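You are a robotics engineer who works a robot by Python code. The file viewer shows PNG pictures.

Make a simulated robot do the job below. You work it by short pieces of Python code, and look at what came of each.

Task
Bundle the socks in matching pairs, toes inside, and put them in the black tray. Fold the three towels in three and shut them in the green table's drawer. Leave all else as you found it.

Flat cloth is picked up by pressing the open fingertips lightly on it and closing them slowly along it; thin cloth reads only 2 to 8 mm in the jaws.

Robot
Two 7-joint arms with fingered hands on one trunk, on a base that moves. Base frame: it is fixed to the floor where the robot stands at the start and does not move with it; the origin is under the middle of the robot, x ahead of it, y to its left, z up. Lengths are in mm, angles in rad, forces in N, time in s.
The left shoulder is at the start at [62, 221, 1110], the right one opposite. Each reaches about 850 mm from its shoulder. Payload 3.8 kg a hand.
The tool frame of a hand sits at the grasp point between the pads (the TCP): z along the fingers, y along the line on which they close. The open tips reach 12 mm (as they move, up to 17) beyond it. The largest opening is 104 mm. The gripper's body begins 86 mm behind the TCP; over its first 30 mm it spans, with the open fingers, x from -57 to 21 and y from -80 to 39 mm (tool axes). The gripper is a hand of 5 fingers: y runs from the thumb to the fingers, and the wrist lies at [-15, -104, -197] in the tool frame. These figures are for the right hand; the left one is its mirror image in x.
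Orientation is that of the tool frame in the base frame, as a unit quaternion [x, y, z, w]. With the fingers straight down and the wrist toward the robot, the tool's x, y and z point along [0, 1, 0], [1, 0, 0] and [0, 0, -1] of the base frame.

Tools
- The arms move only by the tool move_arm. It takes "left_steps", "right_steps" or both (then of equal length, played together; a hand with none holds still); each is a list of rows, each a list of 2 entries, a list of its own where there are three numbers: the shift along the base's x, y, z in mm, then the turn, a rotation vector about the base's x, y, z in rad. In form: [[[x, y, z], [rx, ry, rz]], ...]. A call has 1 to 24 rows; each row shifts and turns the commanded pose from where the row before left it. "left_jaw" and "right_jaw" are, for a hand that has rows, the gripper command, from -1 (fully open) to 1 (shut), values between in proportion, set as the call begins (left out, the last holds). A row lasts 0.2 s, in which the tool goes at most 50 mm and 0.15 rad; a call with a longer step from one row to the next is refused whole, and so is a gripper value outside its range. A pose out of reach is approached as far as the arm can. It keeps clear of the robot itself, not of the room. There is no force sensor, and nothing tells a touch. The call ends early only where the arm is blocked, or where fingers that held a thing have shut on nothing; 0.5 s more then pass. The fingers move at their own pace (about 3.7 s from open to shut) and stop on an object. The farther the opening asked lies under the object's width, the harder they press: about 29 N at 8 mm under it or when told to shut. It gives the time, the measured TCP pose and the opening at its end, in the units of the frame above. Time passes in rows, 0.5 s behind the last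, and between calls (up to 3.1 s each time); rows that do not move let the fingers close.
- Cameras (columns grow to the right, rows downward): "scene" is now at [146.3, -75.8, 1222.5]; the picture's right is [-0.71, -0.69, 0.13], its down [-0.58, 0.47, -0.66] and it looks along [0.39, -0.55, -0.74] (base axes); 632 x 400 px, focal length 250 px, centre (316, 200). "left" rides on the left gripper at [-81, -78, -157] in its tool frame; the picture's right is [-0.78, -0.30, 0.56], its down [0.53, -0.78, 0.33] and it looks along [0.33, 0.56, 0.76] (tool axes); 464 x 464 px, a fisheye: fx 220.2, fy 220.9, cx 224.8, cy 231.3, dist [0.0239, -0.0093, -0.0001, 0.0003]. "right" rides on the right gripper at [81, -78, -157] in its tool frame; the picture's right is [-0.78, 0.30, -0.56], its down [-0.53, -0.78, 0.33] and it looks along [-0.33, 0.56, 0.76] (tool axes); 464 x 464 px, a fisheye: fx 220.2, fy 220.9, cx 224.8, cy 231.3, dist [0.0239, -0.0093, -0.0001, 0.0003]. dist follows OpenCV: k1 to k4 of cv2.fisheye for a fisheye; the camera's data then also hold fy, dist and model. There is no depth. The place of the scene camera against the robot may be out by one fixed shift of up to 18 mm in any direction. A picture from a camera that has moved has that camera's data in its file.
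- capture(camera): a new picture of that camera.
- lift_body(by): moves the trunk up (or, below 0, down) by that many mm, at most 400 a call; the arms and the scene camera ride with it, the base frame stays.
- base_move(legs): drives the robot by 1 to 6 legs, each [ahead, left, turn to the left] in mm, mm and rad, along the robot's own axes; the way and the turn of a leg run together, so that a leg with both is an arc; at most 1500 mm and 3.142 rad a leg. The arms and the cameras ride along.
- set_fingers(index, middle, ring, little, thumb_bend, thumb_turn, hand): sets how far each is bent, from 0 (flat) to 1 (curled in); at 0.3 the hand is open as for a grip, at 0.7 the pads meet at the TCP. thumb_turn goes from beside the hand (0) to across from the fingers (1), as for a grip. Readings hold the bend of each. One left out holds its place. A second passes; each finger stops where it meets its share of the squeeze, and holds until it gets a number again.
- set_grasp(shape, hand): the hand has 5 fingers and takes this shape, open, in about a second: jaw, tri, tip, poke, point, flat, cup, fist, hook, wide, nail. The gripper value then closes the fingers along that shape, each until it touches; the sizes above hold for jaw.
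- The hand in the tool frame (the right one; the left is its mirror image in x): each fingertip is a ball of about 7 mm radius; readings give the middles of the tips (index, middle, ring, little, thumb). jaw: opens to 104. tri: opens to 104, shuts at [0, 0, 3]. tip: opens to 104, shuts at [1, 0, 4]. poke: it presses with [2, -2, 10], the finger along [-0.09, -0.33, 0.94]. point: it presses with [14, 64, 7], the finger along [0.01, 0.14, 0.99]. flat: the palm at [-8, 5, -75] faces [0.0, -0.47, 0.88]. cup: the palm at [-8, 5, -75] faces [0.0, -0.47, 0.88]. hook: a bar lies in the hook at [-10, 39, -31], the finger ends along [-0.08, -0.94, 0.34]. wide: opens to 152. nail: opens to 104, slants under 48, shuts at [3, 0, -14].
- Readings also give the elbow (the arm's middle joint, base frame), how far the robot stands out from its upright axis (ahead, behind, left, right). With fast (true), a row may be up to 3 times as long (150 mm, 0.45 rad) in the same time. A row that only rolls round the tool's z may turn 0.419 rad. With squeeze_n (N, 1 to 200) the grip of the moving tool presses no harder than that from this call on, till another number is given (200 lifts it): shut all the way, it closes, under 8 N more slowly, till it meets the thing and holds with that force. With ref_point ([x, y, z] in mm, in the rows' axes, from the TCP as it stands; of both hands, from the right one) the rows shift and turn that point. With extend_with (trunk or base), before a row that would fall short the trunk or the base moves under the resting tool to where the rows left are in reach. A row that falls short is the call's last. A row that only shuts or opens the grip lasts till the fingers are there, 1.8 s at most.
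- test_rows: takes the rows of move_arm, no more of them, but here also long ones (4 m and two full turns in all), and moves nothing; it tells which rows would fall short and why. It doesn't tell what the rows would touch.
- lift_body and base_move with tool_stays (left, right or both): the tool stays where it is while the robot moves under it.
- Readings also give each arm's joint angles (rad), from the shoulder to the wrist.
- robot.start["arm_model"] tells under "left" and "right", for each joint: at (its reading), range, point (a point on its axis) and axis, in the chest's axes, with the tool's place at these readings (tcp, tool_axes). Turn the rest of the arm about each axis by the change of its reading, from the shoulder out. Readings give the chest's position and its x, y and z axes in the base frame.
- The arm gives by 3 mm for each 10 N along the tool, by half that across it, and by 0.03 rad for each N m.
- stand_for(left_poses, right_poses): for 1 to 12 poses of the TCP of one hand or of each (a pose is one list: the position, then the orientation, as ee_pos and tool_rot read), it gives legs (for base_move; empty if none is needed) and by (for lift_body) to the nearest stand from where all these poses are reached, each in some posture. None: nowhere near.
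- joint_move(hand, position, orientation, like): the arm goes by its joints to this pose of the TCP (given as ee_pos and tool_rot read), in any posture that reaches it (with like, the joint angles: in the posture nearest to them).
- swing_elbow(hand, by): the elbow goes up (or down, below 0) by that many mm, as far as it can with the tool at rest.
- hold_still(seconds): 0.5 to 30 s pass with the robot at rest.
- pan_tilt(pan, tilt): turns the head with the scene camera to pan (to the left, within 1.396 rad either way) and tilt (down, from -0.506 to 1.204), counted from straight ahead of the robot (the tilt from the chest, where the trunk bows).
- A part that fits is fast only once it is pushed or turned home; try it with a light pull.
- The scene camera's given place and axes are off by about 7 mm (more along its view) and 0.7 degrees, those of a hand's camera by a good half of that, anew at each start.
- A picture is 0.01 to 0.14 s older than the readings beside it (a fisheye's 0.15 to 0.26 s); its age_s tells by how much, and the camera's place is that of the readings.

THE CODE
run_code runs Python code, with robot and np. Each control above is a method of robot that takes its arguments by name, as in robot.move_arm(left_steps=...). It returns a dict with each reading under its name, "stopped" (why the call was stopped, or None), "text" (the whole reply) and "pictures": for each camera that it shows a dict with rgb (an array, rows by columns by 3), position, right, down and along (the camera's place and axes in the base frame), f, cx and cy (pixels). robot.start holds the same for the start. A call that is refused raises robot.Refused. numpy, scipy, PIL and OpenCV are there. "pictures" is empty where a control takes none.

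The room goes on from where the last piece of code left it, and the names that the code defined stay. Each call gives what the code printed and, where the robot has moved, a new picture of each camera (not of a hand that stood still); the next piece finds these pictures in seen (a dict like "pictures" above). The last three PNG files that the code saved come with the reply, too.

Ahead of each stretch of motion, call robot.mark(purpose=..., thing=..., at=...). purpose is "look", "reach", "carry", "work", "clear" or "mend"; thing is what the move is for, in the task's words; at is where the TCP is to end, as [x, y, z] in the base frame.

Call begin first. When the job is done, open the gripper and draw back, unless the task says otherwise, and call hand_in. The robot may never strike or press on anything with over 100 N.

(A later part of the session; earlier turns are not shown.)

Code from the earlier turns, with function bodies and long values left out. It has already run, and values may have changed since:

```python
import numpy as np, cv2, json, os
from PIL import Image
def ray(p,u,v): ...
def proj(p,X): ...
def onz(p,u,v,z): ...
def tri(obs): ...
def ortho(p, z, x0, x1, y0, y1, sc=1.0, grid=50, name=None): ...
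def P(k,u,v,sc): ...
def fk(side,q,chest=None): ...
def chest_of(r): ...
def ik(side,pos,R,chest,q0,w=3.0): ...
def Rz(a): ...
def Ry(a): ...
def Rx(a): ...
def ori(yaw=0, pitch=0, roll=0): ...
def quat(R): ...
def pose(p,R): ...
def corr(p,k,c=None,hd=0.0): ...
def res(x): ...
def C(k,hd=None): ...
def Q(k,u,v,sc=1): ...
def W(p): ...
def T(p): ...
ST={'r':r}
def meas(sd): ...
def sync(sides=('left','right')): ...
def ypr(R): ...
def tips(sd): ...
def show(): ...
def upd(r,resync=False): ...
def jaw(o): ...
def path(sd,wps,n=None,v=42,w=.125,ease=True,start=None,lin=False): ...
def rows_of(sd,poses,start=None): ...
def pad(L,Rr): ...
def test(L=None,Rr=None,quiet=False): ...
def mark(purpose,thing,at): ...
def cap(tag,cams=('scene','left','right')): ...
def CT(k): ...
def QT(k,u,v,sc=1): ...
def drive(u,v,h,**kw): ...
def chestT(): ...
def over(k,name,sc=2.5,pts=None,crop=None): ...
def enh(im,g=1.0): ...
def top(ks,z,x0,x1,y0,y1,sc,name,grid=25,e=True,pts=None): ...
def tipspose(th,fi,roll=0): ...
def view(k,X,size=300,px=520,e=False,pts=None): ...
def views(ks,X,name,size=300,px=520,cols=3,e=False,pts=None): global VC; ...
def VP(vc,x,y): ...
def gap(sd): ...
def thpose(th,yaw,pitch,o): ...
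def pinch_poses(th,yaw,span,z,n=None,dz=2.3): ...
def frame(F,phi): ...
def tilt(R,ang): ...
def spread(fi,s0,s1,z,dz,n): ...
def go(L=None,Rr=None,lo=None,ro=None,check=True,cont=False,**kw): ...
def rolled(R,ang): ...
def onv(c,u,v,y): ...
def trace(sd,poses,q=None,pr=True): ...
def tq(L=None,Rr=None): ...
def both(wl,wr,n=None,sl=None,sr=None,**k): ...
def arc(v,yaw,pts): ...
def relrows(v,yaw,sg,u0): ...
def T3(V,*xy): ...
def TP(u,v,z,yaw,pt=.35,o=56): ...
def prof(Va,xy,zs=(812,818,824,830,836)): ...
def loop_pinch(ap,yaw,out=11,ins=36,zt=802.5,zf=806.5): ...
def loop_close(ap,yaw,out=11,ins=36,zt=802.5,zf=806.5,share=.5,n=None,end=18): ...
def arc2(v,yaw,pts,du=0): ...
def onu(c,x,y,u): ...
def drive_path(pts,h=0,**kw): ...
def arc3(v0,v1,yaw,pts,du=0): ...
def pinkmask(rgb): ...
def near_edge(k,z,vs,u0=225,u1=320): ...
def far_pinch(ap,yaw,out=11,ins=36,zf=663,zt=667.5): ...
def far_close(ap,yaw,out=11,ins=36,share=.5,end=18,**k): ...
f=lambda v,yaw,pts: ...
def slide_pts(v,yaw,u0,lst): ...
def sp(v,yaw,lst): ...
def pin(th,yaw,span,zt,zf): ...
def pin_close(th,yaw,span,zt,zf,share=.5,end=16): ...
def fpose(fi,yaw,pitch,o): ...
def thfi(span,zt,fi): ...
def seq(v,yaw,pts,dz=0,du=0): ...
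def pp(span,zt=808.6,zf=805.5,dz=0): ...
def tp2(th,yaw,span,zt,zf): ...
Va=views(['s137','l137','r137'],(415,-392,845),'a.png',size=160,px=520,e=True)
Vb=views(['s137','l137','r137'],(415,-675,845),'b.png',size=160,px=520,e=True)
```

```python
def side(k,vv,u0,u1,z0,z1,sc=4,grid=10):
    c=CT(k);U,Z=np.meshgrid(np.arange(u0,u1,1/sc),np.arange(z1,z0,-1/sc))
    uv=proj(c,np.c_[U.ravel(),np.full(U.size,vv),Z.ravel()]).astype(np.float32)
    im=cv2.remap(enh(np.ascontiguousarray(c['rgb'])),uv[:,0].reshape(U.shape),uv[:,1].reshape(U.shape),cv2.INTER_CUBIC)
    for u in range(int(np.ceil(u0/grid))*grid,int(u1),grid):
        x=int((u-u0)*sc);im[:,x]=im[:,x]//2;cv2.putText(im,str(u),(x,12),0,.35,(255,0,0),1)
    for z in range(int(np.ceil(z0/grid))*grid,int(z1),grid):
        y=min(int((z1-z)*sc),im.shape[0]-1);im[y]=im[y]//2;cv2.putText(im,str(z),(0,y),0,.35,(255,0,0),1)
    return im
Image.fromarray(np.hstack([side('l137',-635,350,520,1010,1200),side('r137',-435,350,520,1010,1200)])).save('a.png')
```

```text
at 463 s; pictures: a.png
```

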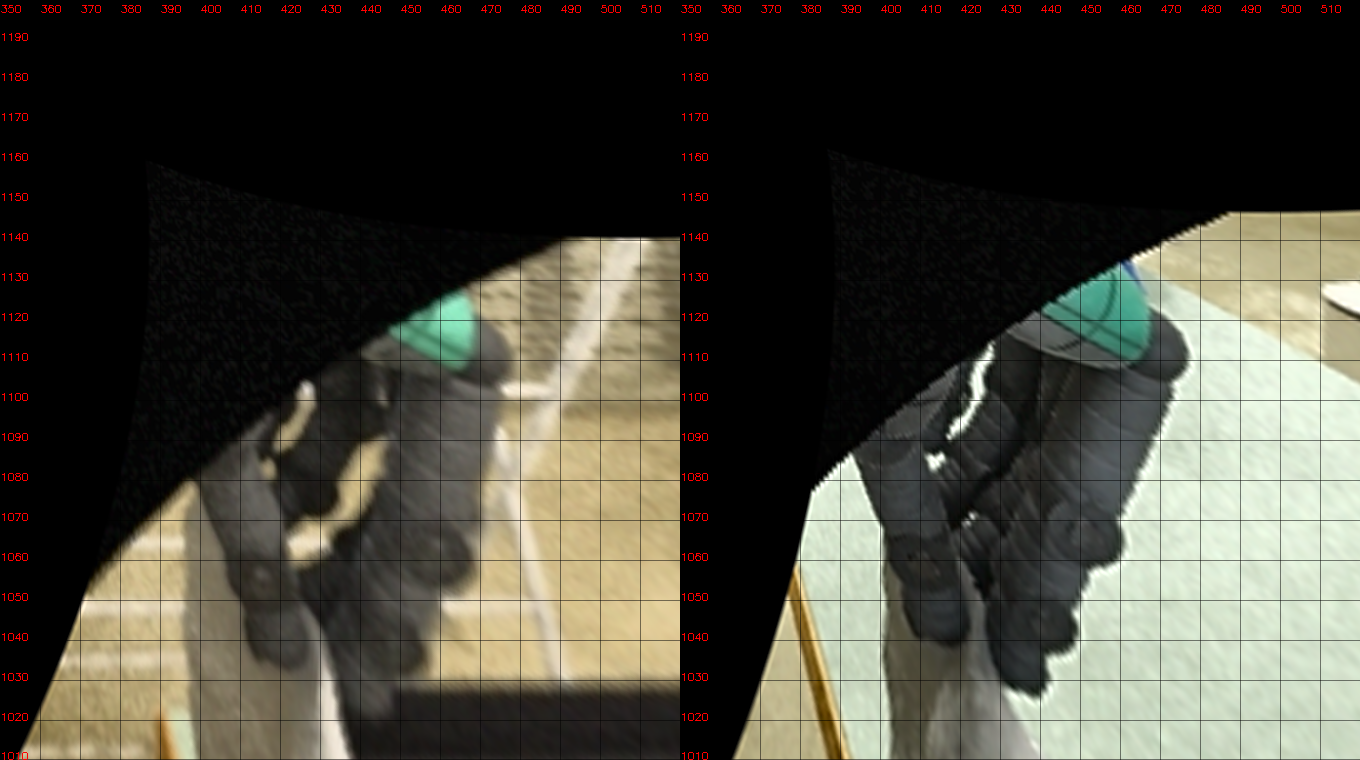

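```python
vl,vr=-423,-635
pts=[(428,960,0),(426,885,0),(418,861,0),(375,851,0),(332,822,0),(284,779,0)]
wl=arc2(vl,-.12,pts);wr=[((p[0]-1,p[1],p[2]+3),R) for p,R in arc2(vr,.12,pts)]
L,Rr=both(wl[:2],wr[:2],v=38)
L2,R2=both(wl[2:],wr[2:],v=22,sl=L[-1],sr=Rr[-1])
print(len(L),len(L2),tq(L+L2,Rr+R2)['text'][:60])
mark('work','white towel',wr[-1][0])
go(L+L2,Rr+R2)
show();print(gap('left'),gap('right'));cap('138')
top(['l138','r138'],664,220,470,-720,-340,2,'a.png',grid=20)
V=views(['s138','l138','r138'],(330,-529,700),'b.png',size=420,px=520,e=True)
```

```text
6 10 every row is in reach
left fingertips at the last pose, as n
t 466.1 stopped None robot(T) [ -51. -479.] -0.003 chest [-114.6, -468.9, 1252.4] out [380.0, 370.0, 460.0, 530.0]
left [ 283.5 -423.4  778.8] ypr [-0.122 -0.001 -0.002] err [-0.5 -0.4 -0.2] open 0.0 bend [0.7, 0.71, 0.72, 0.72, 0.69, 1.0] tipz [767.8 767.6 772.3 784.4 767.2] q [0.518, 0.717, -1.384, 2.058, -0.037, -1.253, 1.344] elb [  86.  -87. 1040.]
right [ 282.3 -635.6  782.5] ypr [ 0.119 -0.    -0.003] err [-0.7 -0.6  0.5] open 0.0 bend [0.68, 0.7, 0.72, 0.72, 0.7, 1.0] tipz [769.8 770.7 775.5 787.5 771.2] q [0.23, 1.005, -1.058, 2.169, 0.003, -1.031, 1.204] elb [  19. -932. 1078.]
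14.0 14.1
at 466 s; pictures: scene, right, left, a.png, b.png
```

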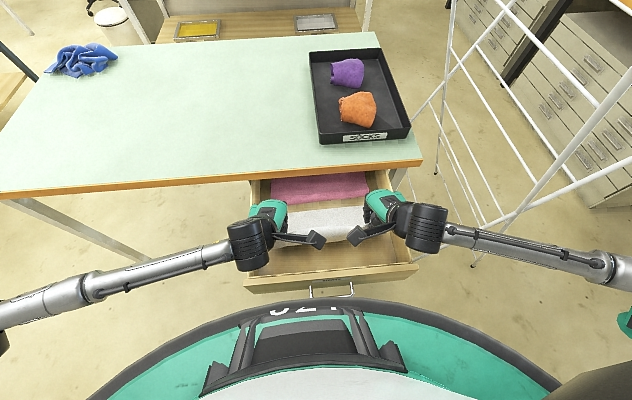

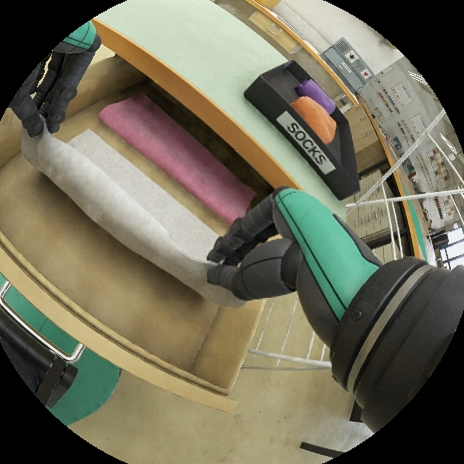

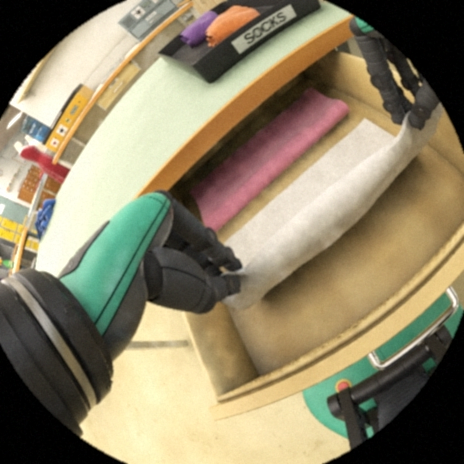

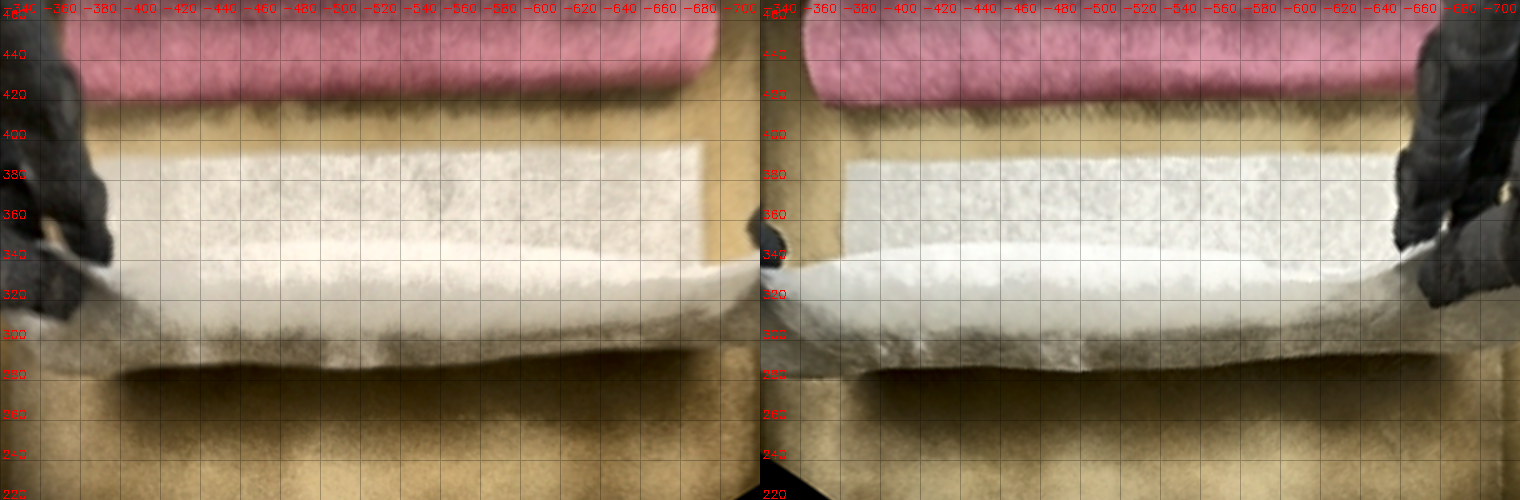

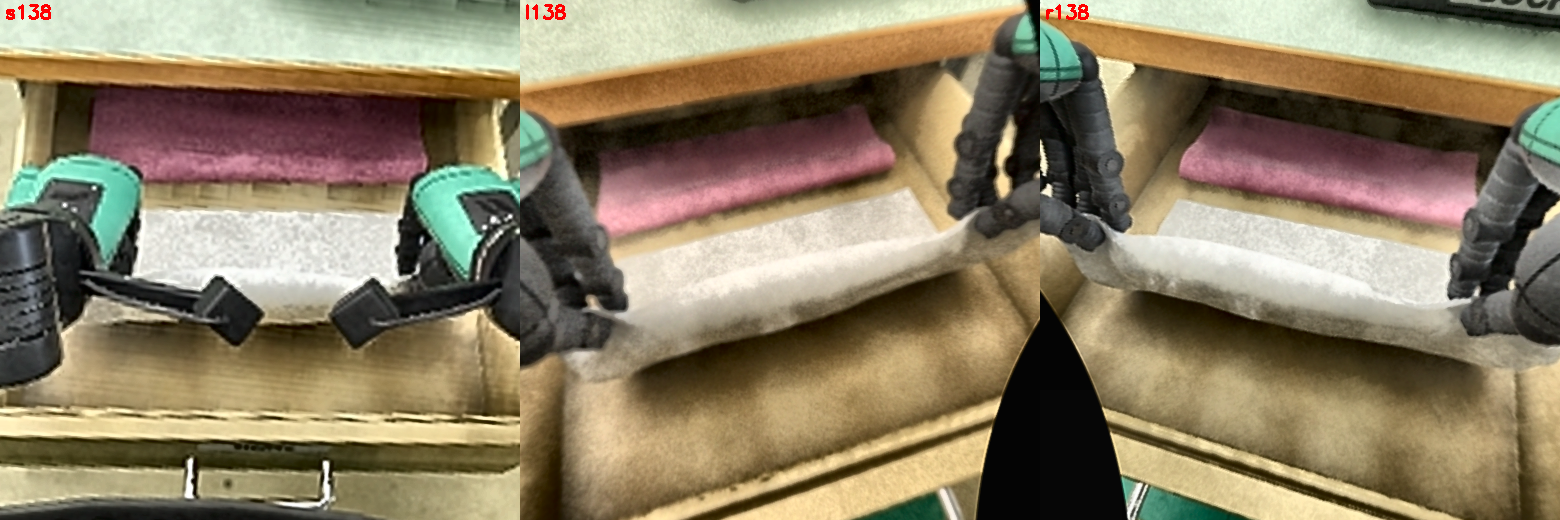

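```python
pts=[(266,769,0),(297,766,-.1),(333,750,-.15),(358,722,-.12),(370,692,-.07)]
wl=arc2(vl,-.12,pts,du=18);wr=arc2(vr,.12,pts,du=21)
wr[0]=((284,vr,772),wr[0][1])
L,Rr=both(wl,wr,v=22)
print(len(L),tq(L,Rr)['text'][:60])
mark('work','white towel',wr[-1][0])
go(L,Rr)
show();print(gap('left'),gap('right'));cap('139')
top(['l139','r139'],672,240,470,-720,-340,2,'a.png',grid=20)
V=views(['s139','l139','r139'],(350,-529,680),'b.png',size=420,px=520,e=True)
Image.fromarray(np.hstack([side('l139',-672,270,470,650,790),side('r139',-385,270,470,650,790)])).save('c.png')
```

```text
9 every row is in reach
left fingertips at the last pose, as n
t 468.7 stopped None robot(T) [ -51. -479.] -0.003 chest [-114.5, -469.0, 1252.2] out [490.0, 370.0, 400.0, 460.0]
left [ 388.1 -423.6  692.4] ypr [-0.123 -0.068  0.001] err [ 0.1 -0.6  0.4] open 0.0 bend [0.7, 0.71, 0.72, 0.72, 0.69, 1.0] tipz [681.3 681.  685.9 698.  681.6] q [0.635, 0.48, -1.353, 1.461, 0.157, -0.934, 1.187] elb [ 129. -148. 1027.]
right [ 390.7 -634.9  693. ] ypr [ 0.122 -0.071 -0.002] err [-0.3  0.1  1. ] open 0.0 bend [0.68, 0.7, 0.72, 0.72, 0.7, 1.0] tipz [679.8 680.9 686.  697.9 682.3] q [0.449, 0.681, -1.084, 1.55, 0.225, -0.815, 0.944] elb [  80. -862. 1032.]
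14.0 14.1
at 469 s; pictures: scene, right, left, a.png, b.png, c.png
```

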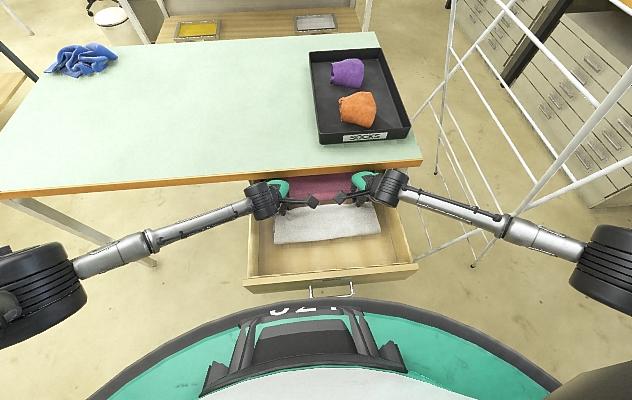

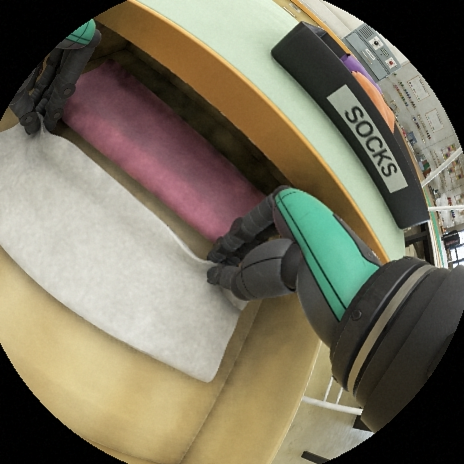

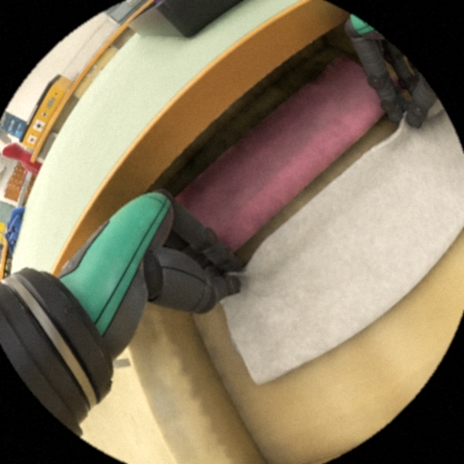

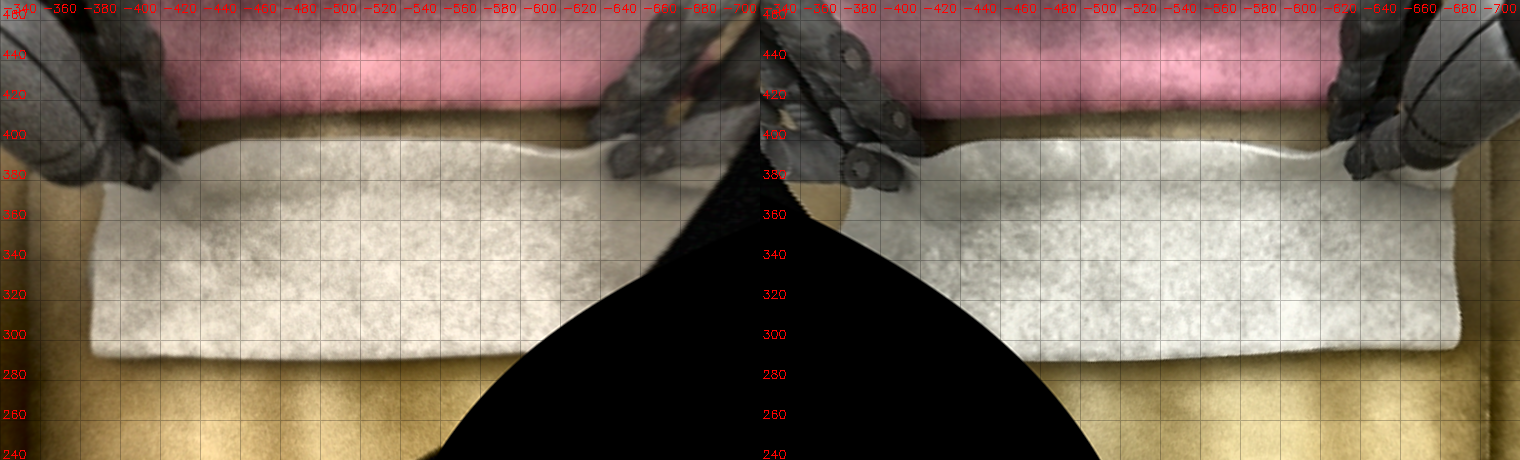

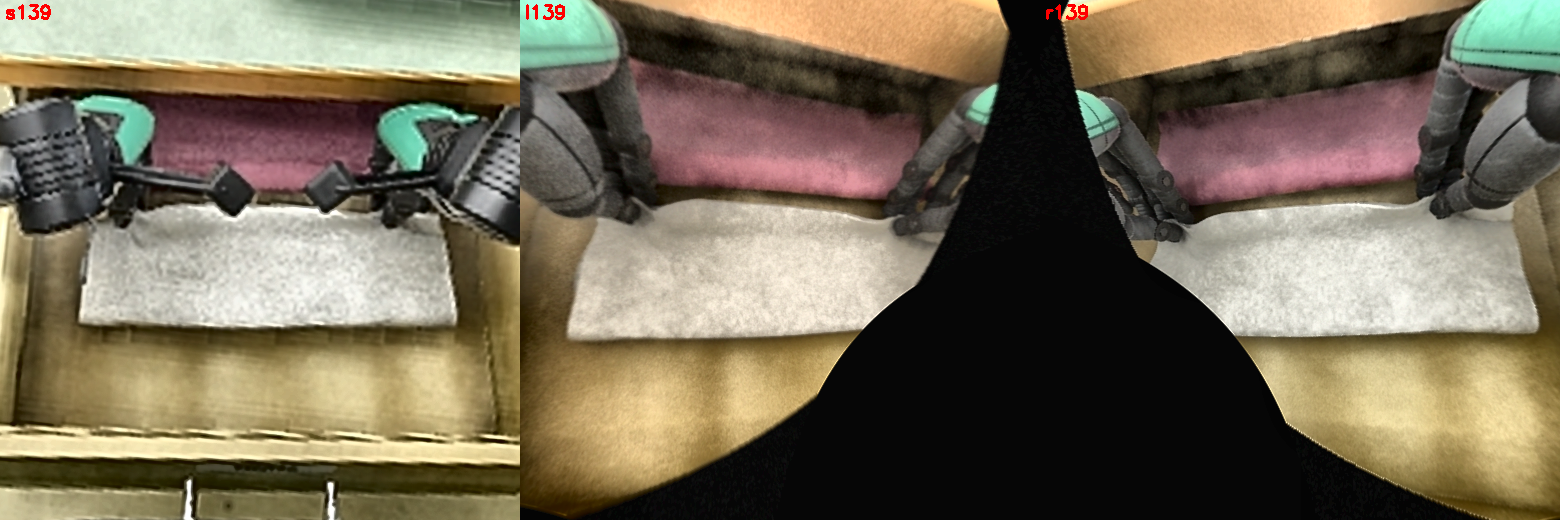

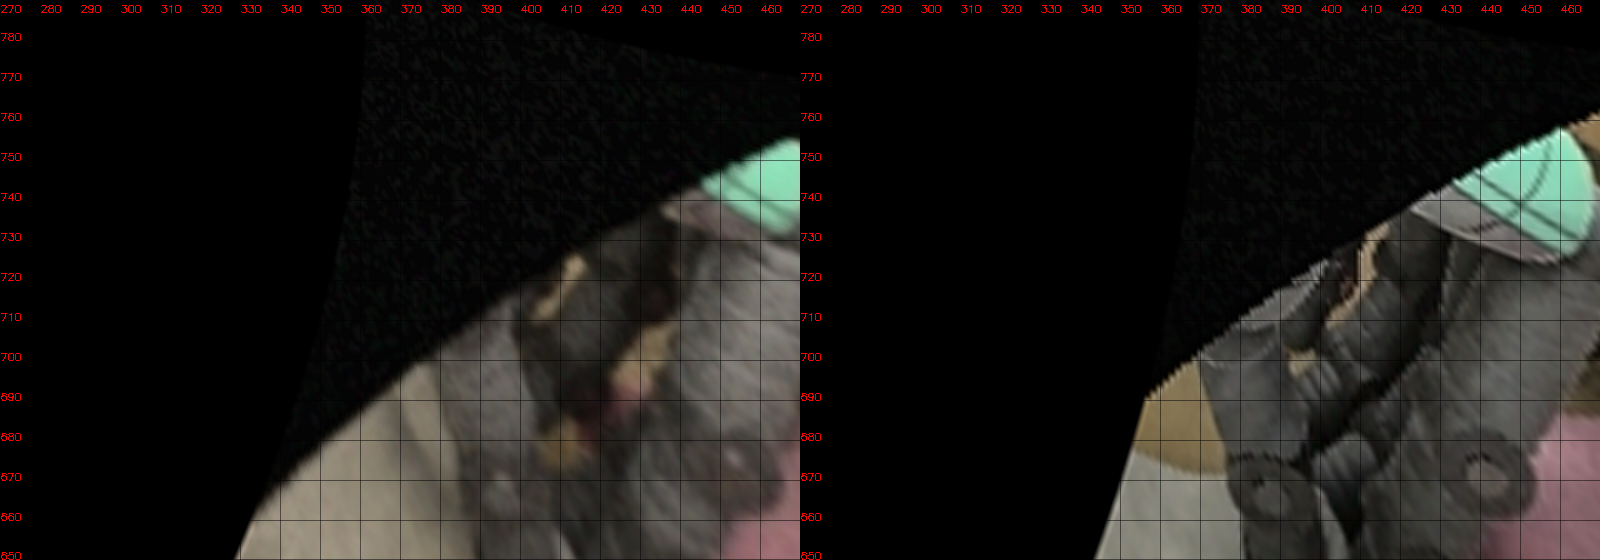

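```python
def rel(v,yaw,u):
    rows=[((u+du,v,z),ori(yaw,t,0)) for du,z,t in [(1,692,-.05),(3,692,.0),(6,693,.07),(8,693,.14)]]
    rows+=[TP(u-8,v,z,yaw,t,24) for z,t in [(677,.22),(672.5,.3),(670.5,.32)]]
    rows+=[TP(u-8+du,v,670.3,yaw,.33,24) for du in (4,9,13)]
    rows+=[TP(u+5,v,z,yaw,.33,24) for z in (674,684,700,712)]
    return rows
L=rel(vl,-.12,388);Rr=rel(vr,.12,391)
for p,R in Rr: print(p.round(0),ypr(R).round(2),'knuckle',(p+R@np.array([-20,47,-70])).round(0),(p+R@np.array([-57,39,-86])).round(0))
print(tq(L,Rr)['text'][:60])
mark('clear','white towel',Rr[-1][0])
go(L,Rr,lo=24,ro=24)
show();cap('140')
top(['l140','r140'],672,240,470,-720,-340,2,'a.png',grid=20)
V=views(['s140','l140','r140'],(350,-529,680),'b.png',size=420,px=520,e=True)
```

```text
Traceback (most recent call last):
  File "code189", line 8, in <module>
    for p,R in Rr: print(p.round(0),ypr(R).round(2),'knuckle',(p+R@np.array([-20,47,-70])).round(0),(p+R@np.array([-57,39,-86])).round(0))
                         ^^^^^^^
AttributeError: 'tuple' object has no attribute 'round'. Did you mean: 'count'?
at 469 s; pictures: none, as the robot has not moved
```

```python
L=[(np.array(p,float),R) for p,R in rel(vl,-.12,388)];Rr=[(np.array(p,float),R) for p,R in rel(vr,.12,391)]
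for p,R in Rr: print(p.round(0),ypr(R).round(2),'knuckle',(p+R@np.array([-20,47,-70])).round(0),(p+R@np.array([-57,39,-86])).round(0))
print(tq(L,Rr)['text'][:60])
```

```text
[ 392. -635.  692.] [ 0.12 -0.05 -0.  ] knuckle [ 444. -649.  760.] [ 442. -686.  776.]
[ 394. -635.  692.] [ 0.12 -0.    0.  ] knuckle [ 443. -649.  762.] [ 440. -687.  778.]
[ 397. -635.  693.] [0.12 0.07 0.  ] knuckle [ 441. -650.  766.] [ 436. -688.  782.]
[ 399. -635.  693.] [0.12 0.14 0.  ] knuckle [ 438. -650.  769.] [ 432. -688.  784.]
[ 401. -633.  692.] [ 0.12  0.22 -0.  ] knuckle [ 433. -649.  770.] [ 427. -687.  784.]
[ 400. -633.  688.] [0.12 0.3  0.  ] knuckle [ 426. -650.  769.] [ 419. -688.  782.]
[ 400. -633.  687.] [0.12 0.32 0.  ] knuckle [ 425. -650.  768.] [ 417. -688.  781.]
[ 404. -633.  687.] [ 0.12  0.33 -0.  ] knuckle [ 428. -650.  768.] [ 420. -688.  781.]
[ 409. -633.  687.] [ 0.12  0.33 -0.  ] knuckle [ 433. -650.  768.] [ 425. -688.  781.]
[ 413. -633.  687.] [ 0.12  0.33 -0.  ] knuckle [ 437. -650.  768.] [ 429. -688.  781.]
[ 413. -633.  690.] [ 0.12  0.33 -0.  ] knuckle [ 437. -650.  772.] [ 429. -688.  784.]
[ 413. -633.  700.] [ 0.12  0.33 -0.  ] knuckle [ 437. -650.  782.] [ 429. -688.  794.]
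[ 413. -633.  716.] [ 0.12  0.33 -0.  ] knuckle [ 437. -650.  798.] [ 429. -688.  810.]
[ 413. -633.  728.] [ 0.12  0.33 -0.  ] knuckle [ 437. -650.  810.] [ 429. -688.  822.]
every row is in reach
left fingertips at the last pose, as n
at 469 s; pictures: scene
```

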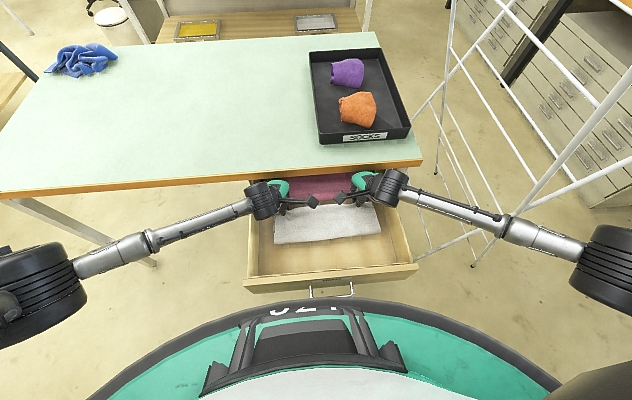

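```python
def rel(v,yaw,u):
    rows=[(np.array((u+du,v,z),float),ori(yaw,t,0)) for du,z,t in [(1,692,-.04),(3,692,.02),(6,693,.09),(8,693,.16)]]
    rows+=[TP(u-8,v,z,yaw,t,24) for z,t in [(677,.25),(672.5,.34),(670.5,.38)]]
    rows+=[TP(u-8+du,v,670.3,yaw,.4,24) for du in (4,9,13)]
    rows+=[TP(u+5,v,z,yaw,.4,24) for z in (674,684,700,712)]
    return rows
L=rel(vl,-.12,388);Rr=rel(vr,.12,391)
mark('clear','white towel',Rr[-1][0])
go(L,Rr,lo=24,ro=24)
show();cap('140')
top(['l140','r140'],672,240,470,-720,-340,2,'a.png',grid=20)
V=views(['s140','l140','r140'],(350,-529,680),'b.png',size=420,px=520,e=True)
```

```text
t 472.0 stopped None robot(T) [ -51. -479.] -0.005 chest [-116.8, -468.8, 1252.5] out [500.0, 370.0, 420.0, 460.0]
left [ 405.6 -425.4  730.8] ypr [-0.124  0.406  0.001] err [-3.5 -0.5  1.2] open 22.1 bend [0.61, 0.63, 0.61, 0.61, 0.61, 1.0] tipz [727.1 728.3 731.  743.3 712.1] q [0.447, 0.534, -1.302, 1.569, -0.618, -0.88, 1.618] elb [  84. -132. 1009.]
right [ 406.4 -633.1  727.8] ypr [0.118 0.406 0.   ] err [-5.6  0.  -1.8] open 23.0 bend [0.61, 0.66, 0.61, 0.61, 0.6, 1.0] tipz [725.  722.7 728.3 740.6 710.2] q [0.113, 0.653, -0.841, 1.641, -0.66, -0.583, 1.44] elb [   8. -859. 1007.]
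at 472 s; pictures: scene, right, left, a.png, b.png
```

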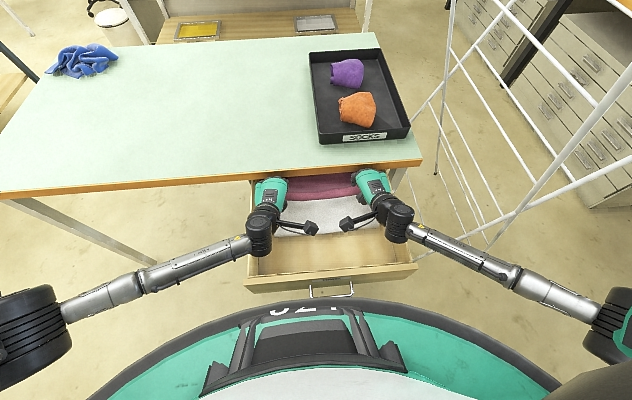

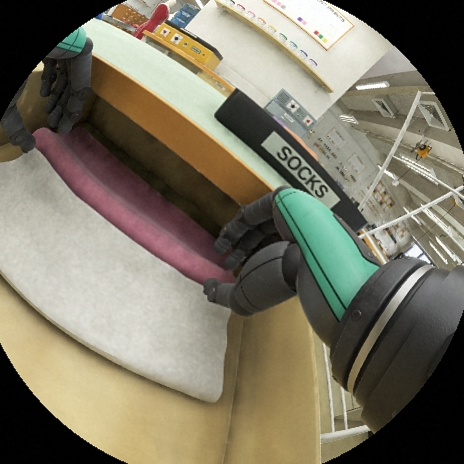

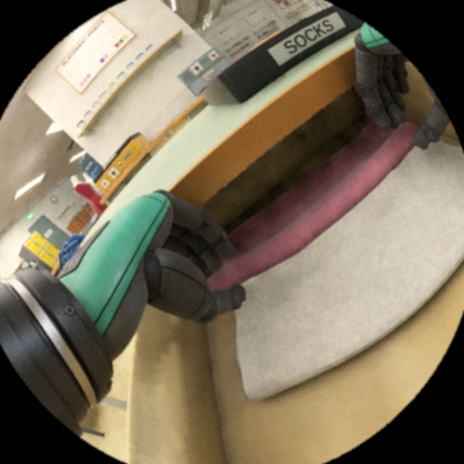

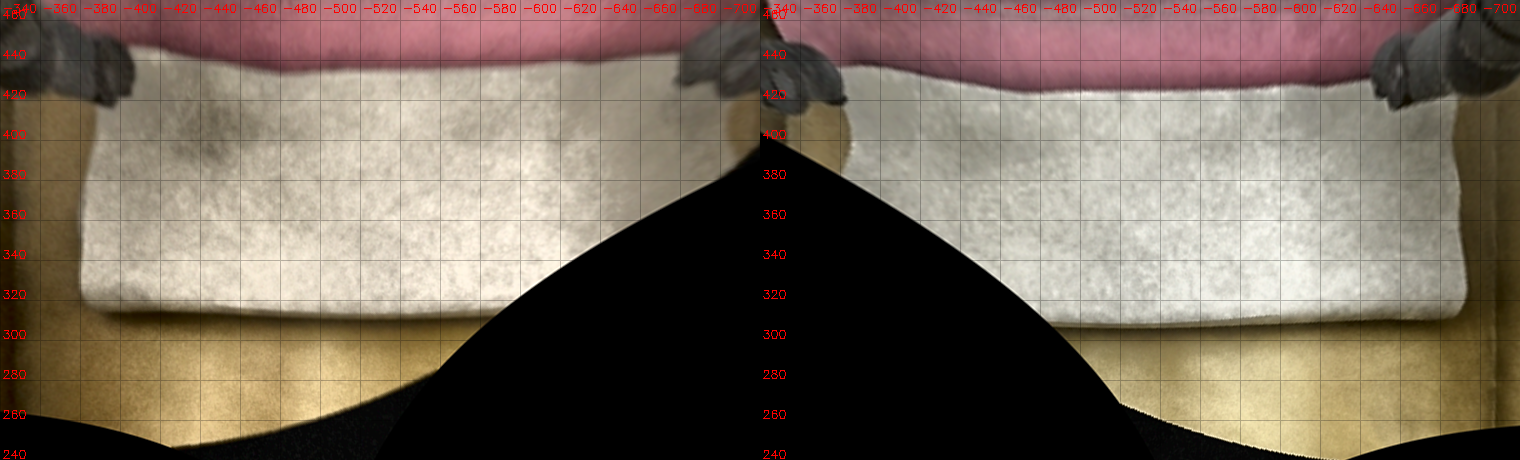

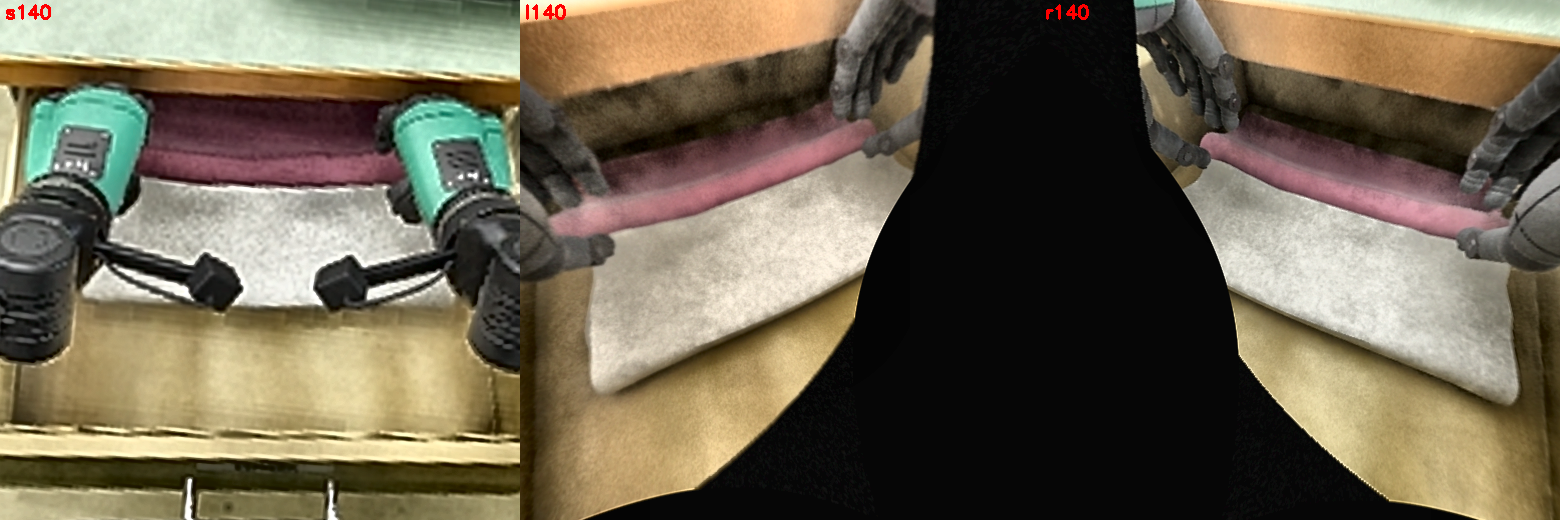

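```python
wl=[((385,-425,736),ori(-.12,.38,0)),((365,-415,790),ori(-.15,.28,0)),((375,-350,865),ori(-.3,.18,0)),((400,-300,900),ori(-.4,.15,0))]
wr=[((387,-633,736),ori(.12,.38,0)),((367,-636,790),ori(.13,.28,0)),((375,-660,865),ori(.2,.18,0)),((400,-690,900),ori(.25,.15,0))]
L,Rr=both(wl,wr,v=38)
print(len(L),tq(L,Rr)['text'][:60])
mark('clear','white towel',wr[-1][0])
go(L,Rr,lo=44,ro=44)
show();cap('141')
top(['s141'],672,180,540,-740,-320,2,'a.png',grid=20)
V=views(['s141','l141','r141'],(410,-529,675),'b.png',size=420,px=520,e=True)
```

```text
9 every row is in reach
left fingertips at the last pose, as n
t 474.8 stopped None robot(T) [ -51. -479.] -0.003 chest [-114.2, -468.9, 1252.3] out [510.0, 370.0, 550.0, 560.0]
left [ 399.3 -300.9  899.9] ypr [-0.395  0.154 -0.003] err [-0.7 -0.9 -0.1] open 43.4 bend [0.53, 0.53, 0.53, 0.53, 0.54, 1.0] tipz [893.7 893.3 897.  909.5 885. ] q [0.796, 1.194, -1.225, 2.128, 0.517, -0.726, 0.852] elb [  71.    4. 1160.]
right [ 400.1 -690.1  901. ] ypr [0.253 0.154 0.002] err [ 0.1 -0.1  1. ] open 45.4 bend [0.53, 0.53, 0.53, 0.53, 0.52, 1.0] tipz [894.3 894.2 898.4 910.2 886.1] q [0.412, 1.18, -0.806, 2.147, 0.471, -0.822, 0.84] elb [  38. -961. 1135.]
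at 475 s; pictures: scene, right, left, a.png, b.png
```

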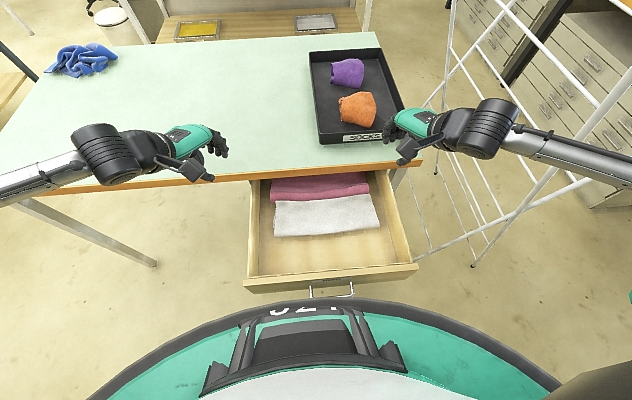

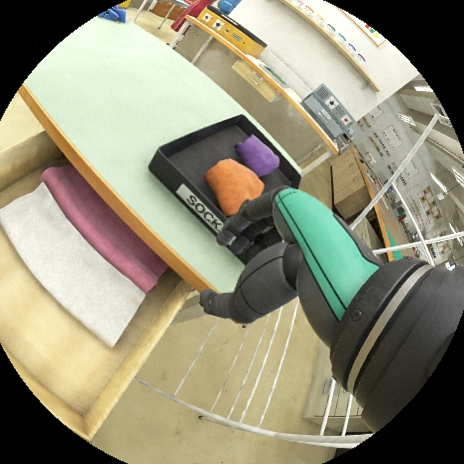

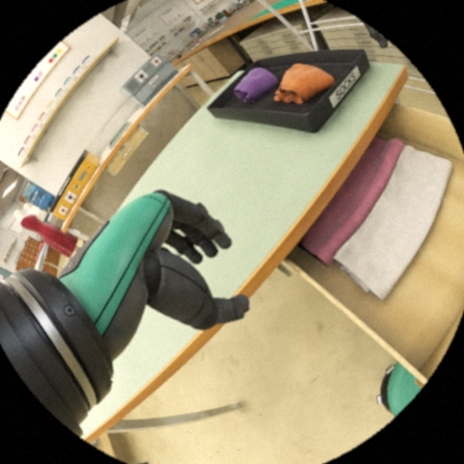

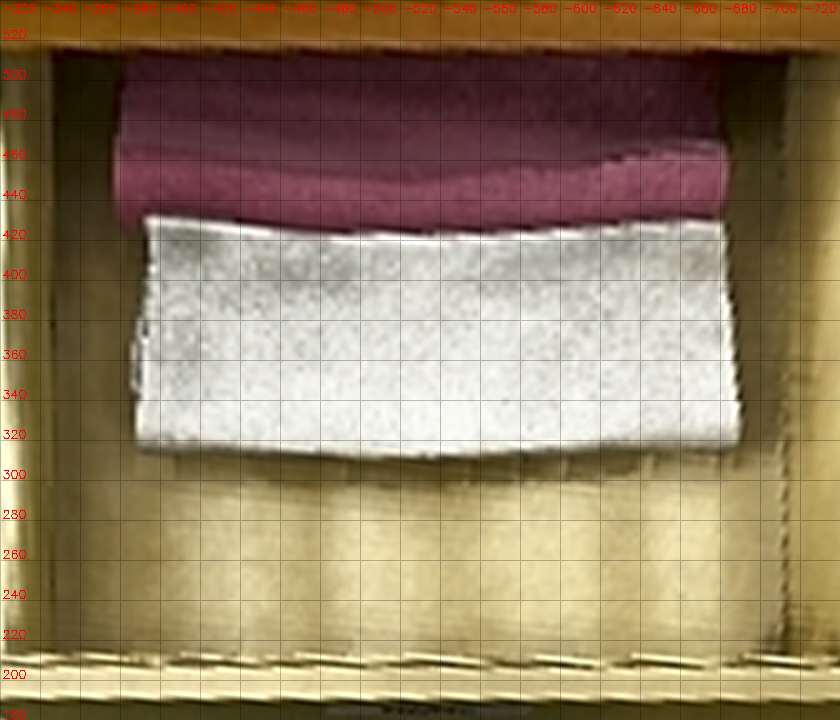

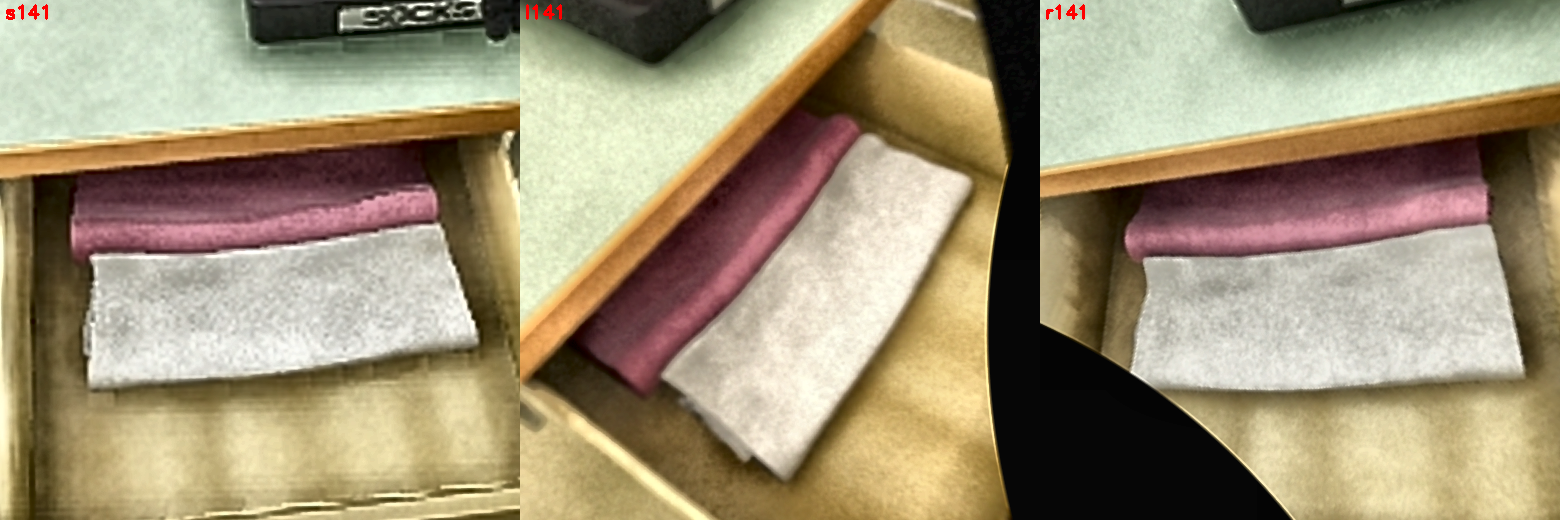

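```python
V=views(['s141','l141','r141'],(445,-378,675),'a.png',size=150,px=520,e=True);Va=V
V=views(['s141','l141','r141'],(445,-678,675),'b.png',size=150,px=520,e=True);Vb=V
Image.fromarray(np.vstack([np.hstack([side('l141',-679,380,560,645,720),side('r141',-378,380,560,645,720)]),np.hstack([side('l138',-679,380,560,645,720),side('r138',-378,380,560,645,720)])])).save('c.png')
```

```text
at 475 s; pictures: a.png, b.png, c.png
```

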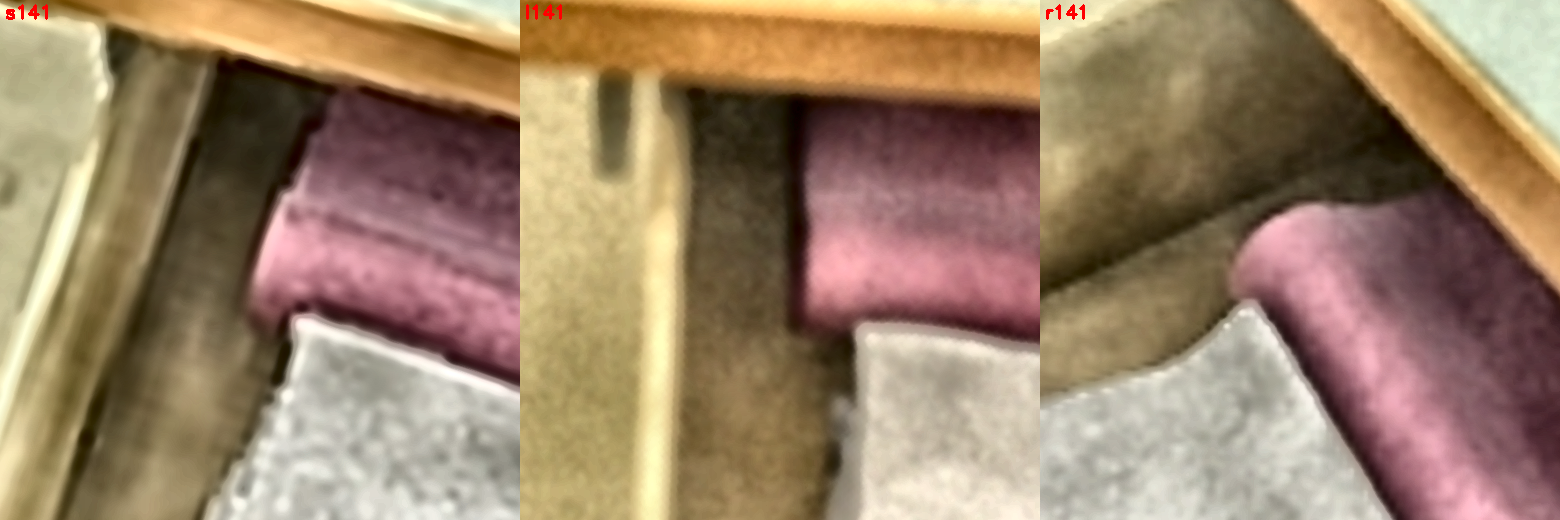

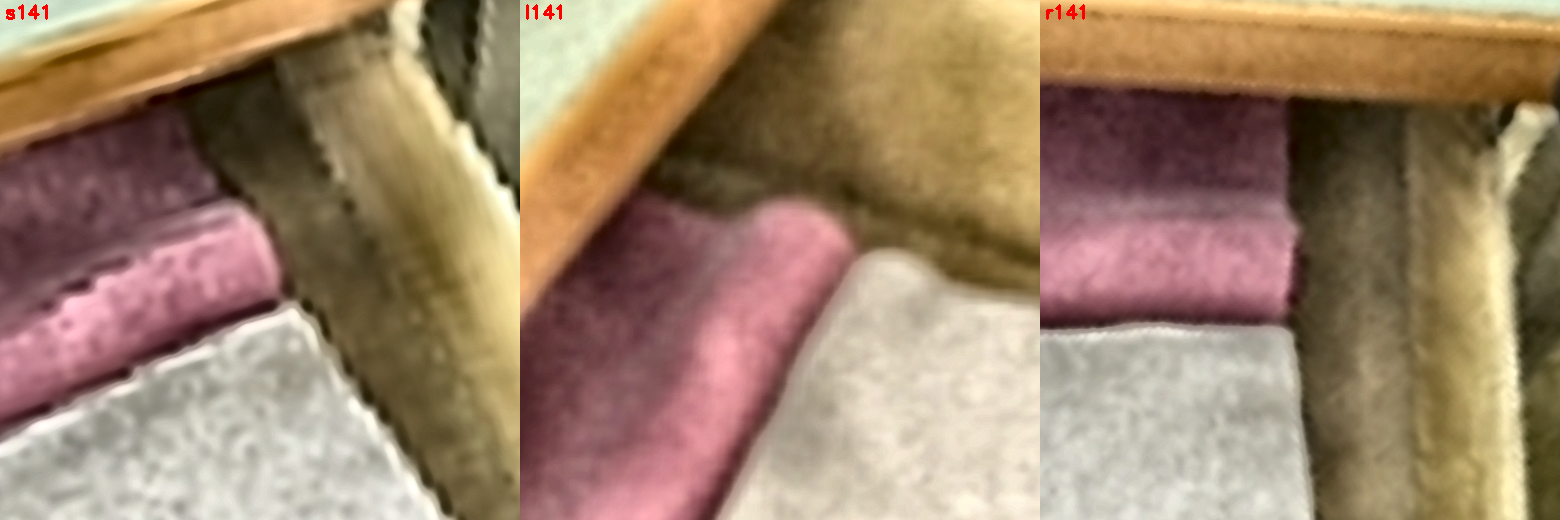

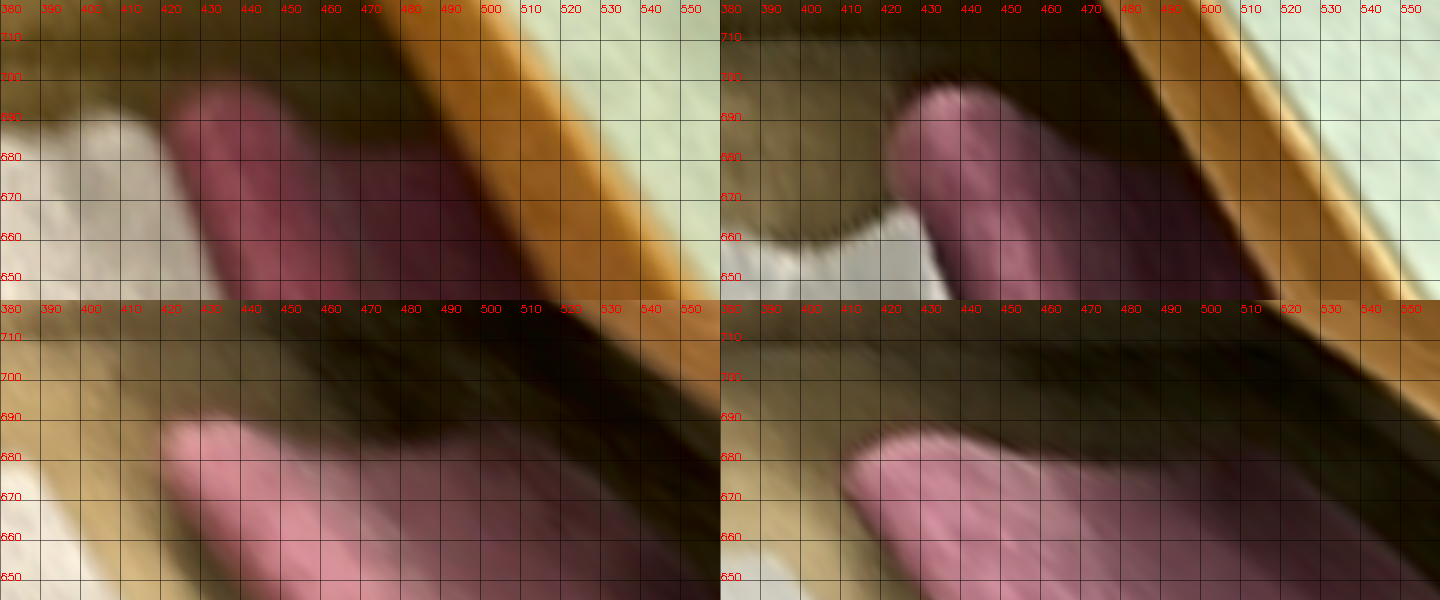

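```python
mark('reach','blue towel',(727,179,900))
drive_path([(-52,-120),(275,0)])
upd(robot.pan_tilt(pan=.15,tilt=.8),True)
sync();show();cap('142')
top(['s142'],808,840,1120,100,420,3,'a.png',grid=20)
V=views(['s142','l142','r142'],(990,266,815),'b.png',size=330,px=520,e=True)
```

```text
t 481.5 stopped None robot(T) [272.  10.] 0.008 chest [257.7, -15.8, 1252.2] out [510.0, 380.0, 550.0, 560.0]
left [723.7 189.5 899.4] ypr [-0.399  0.152  0.001] err [0. 0. 0.] open 43.4 bend [0.53, 0.53, 0.53, 0.53, 0.54, 1.0] tipz [893.1 892.8 896.5 909.1 884.6] q [0.799, 1.194, -1.227, 2.124, 0.525, -0.723, 0.836] elb [ 394.  492. 1160.]
right [ 726.3 -200.   900.4] ypr [0.257 0.154 0.002] err [0. 0. 0.] open 45.4 bend [0.53, 0.53, 0.53, 0.53, 0.52, 1.0] tipz [893.7 893.6 897.8 909.6 885.5] q [0.41, 1.178, -0.808, 2.147, 0.468, -0.822, 0.84] elb [ 366. -472. 1135.]
at 481 s; pictures: scene, right, left, a.png, b.png
```

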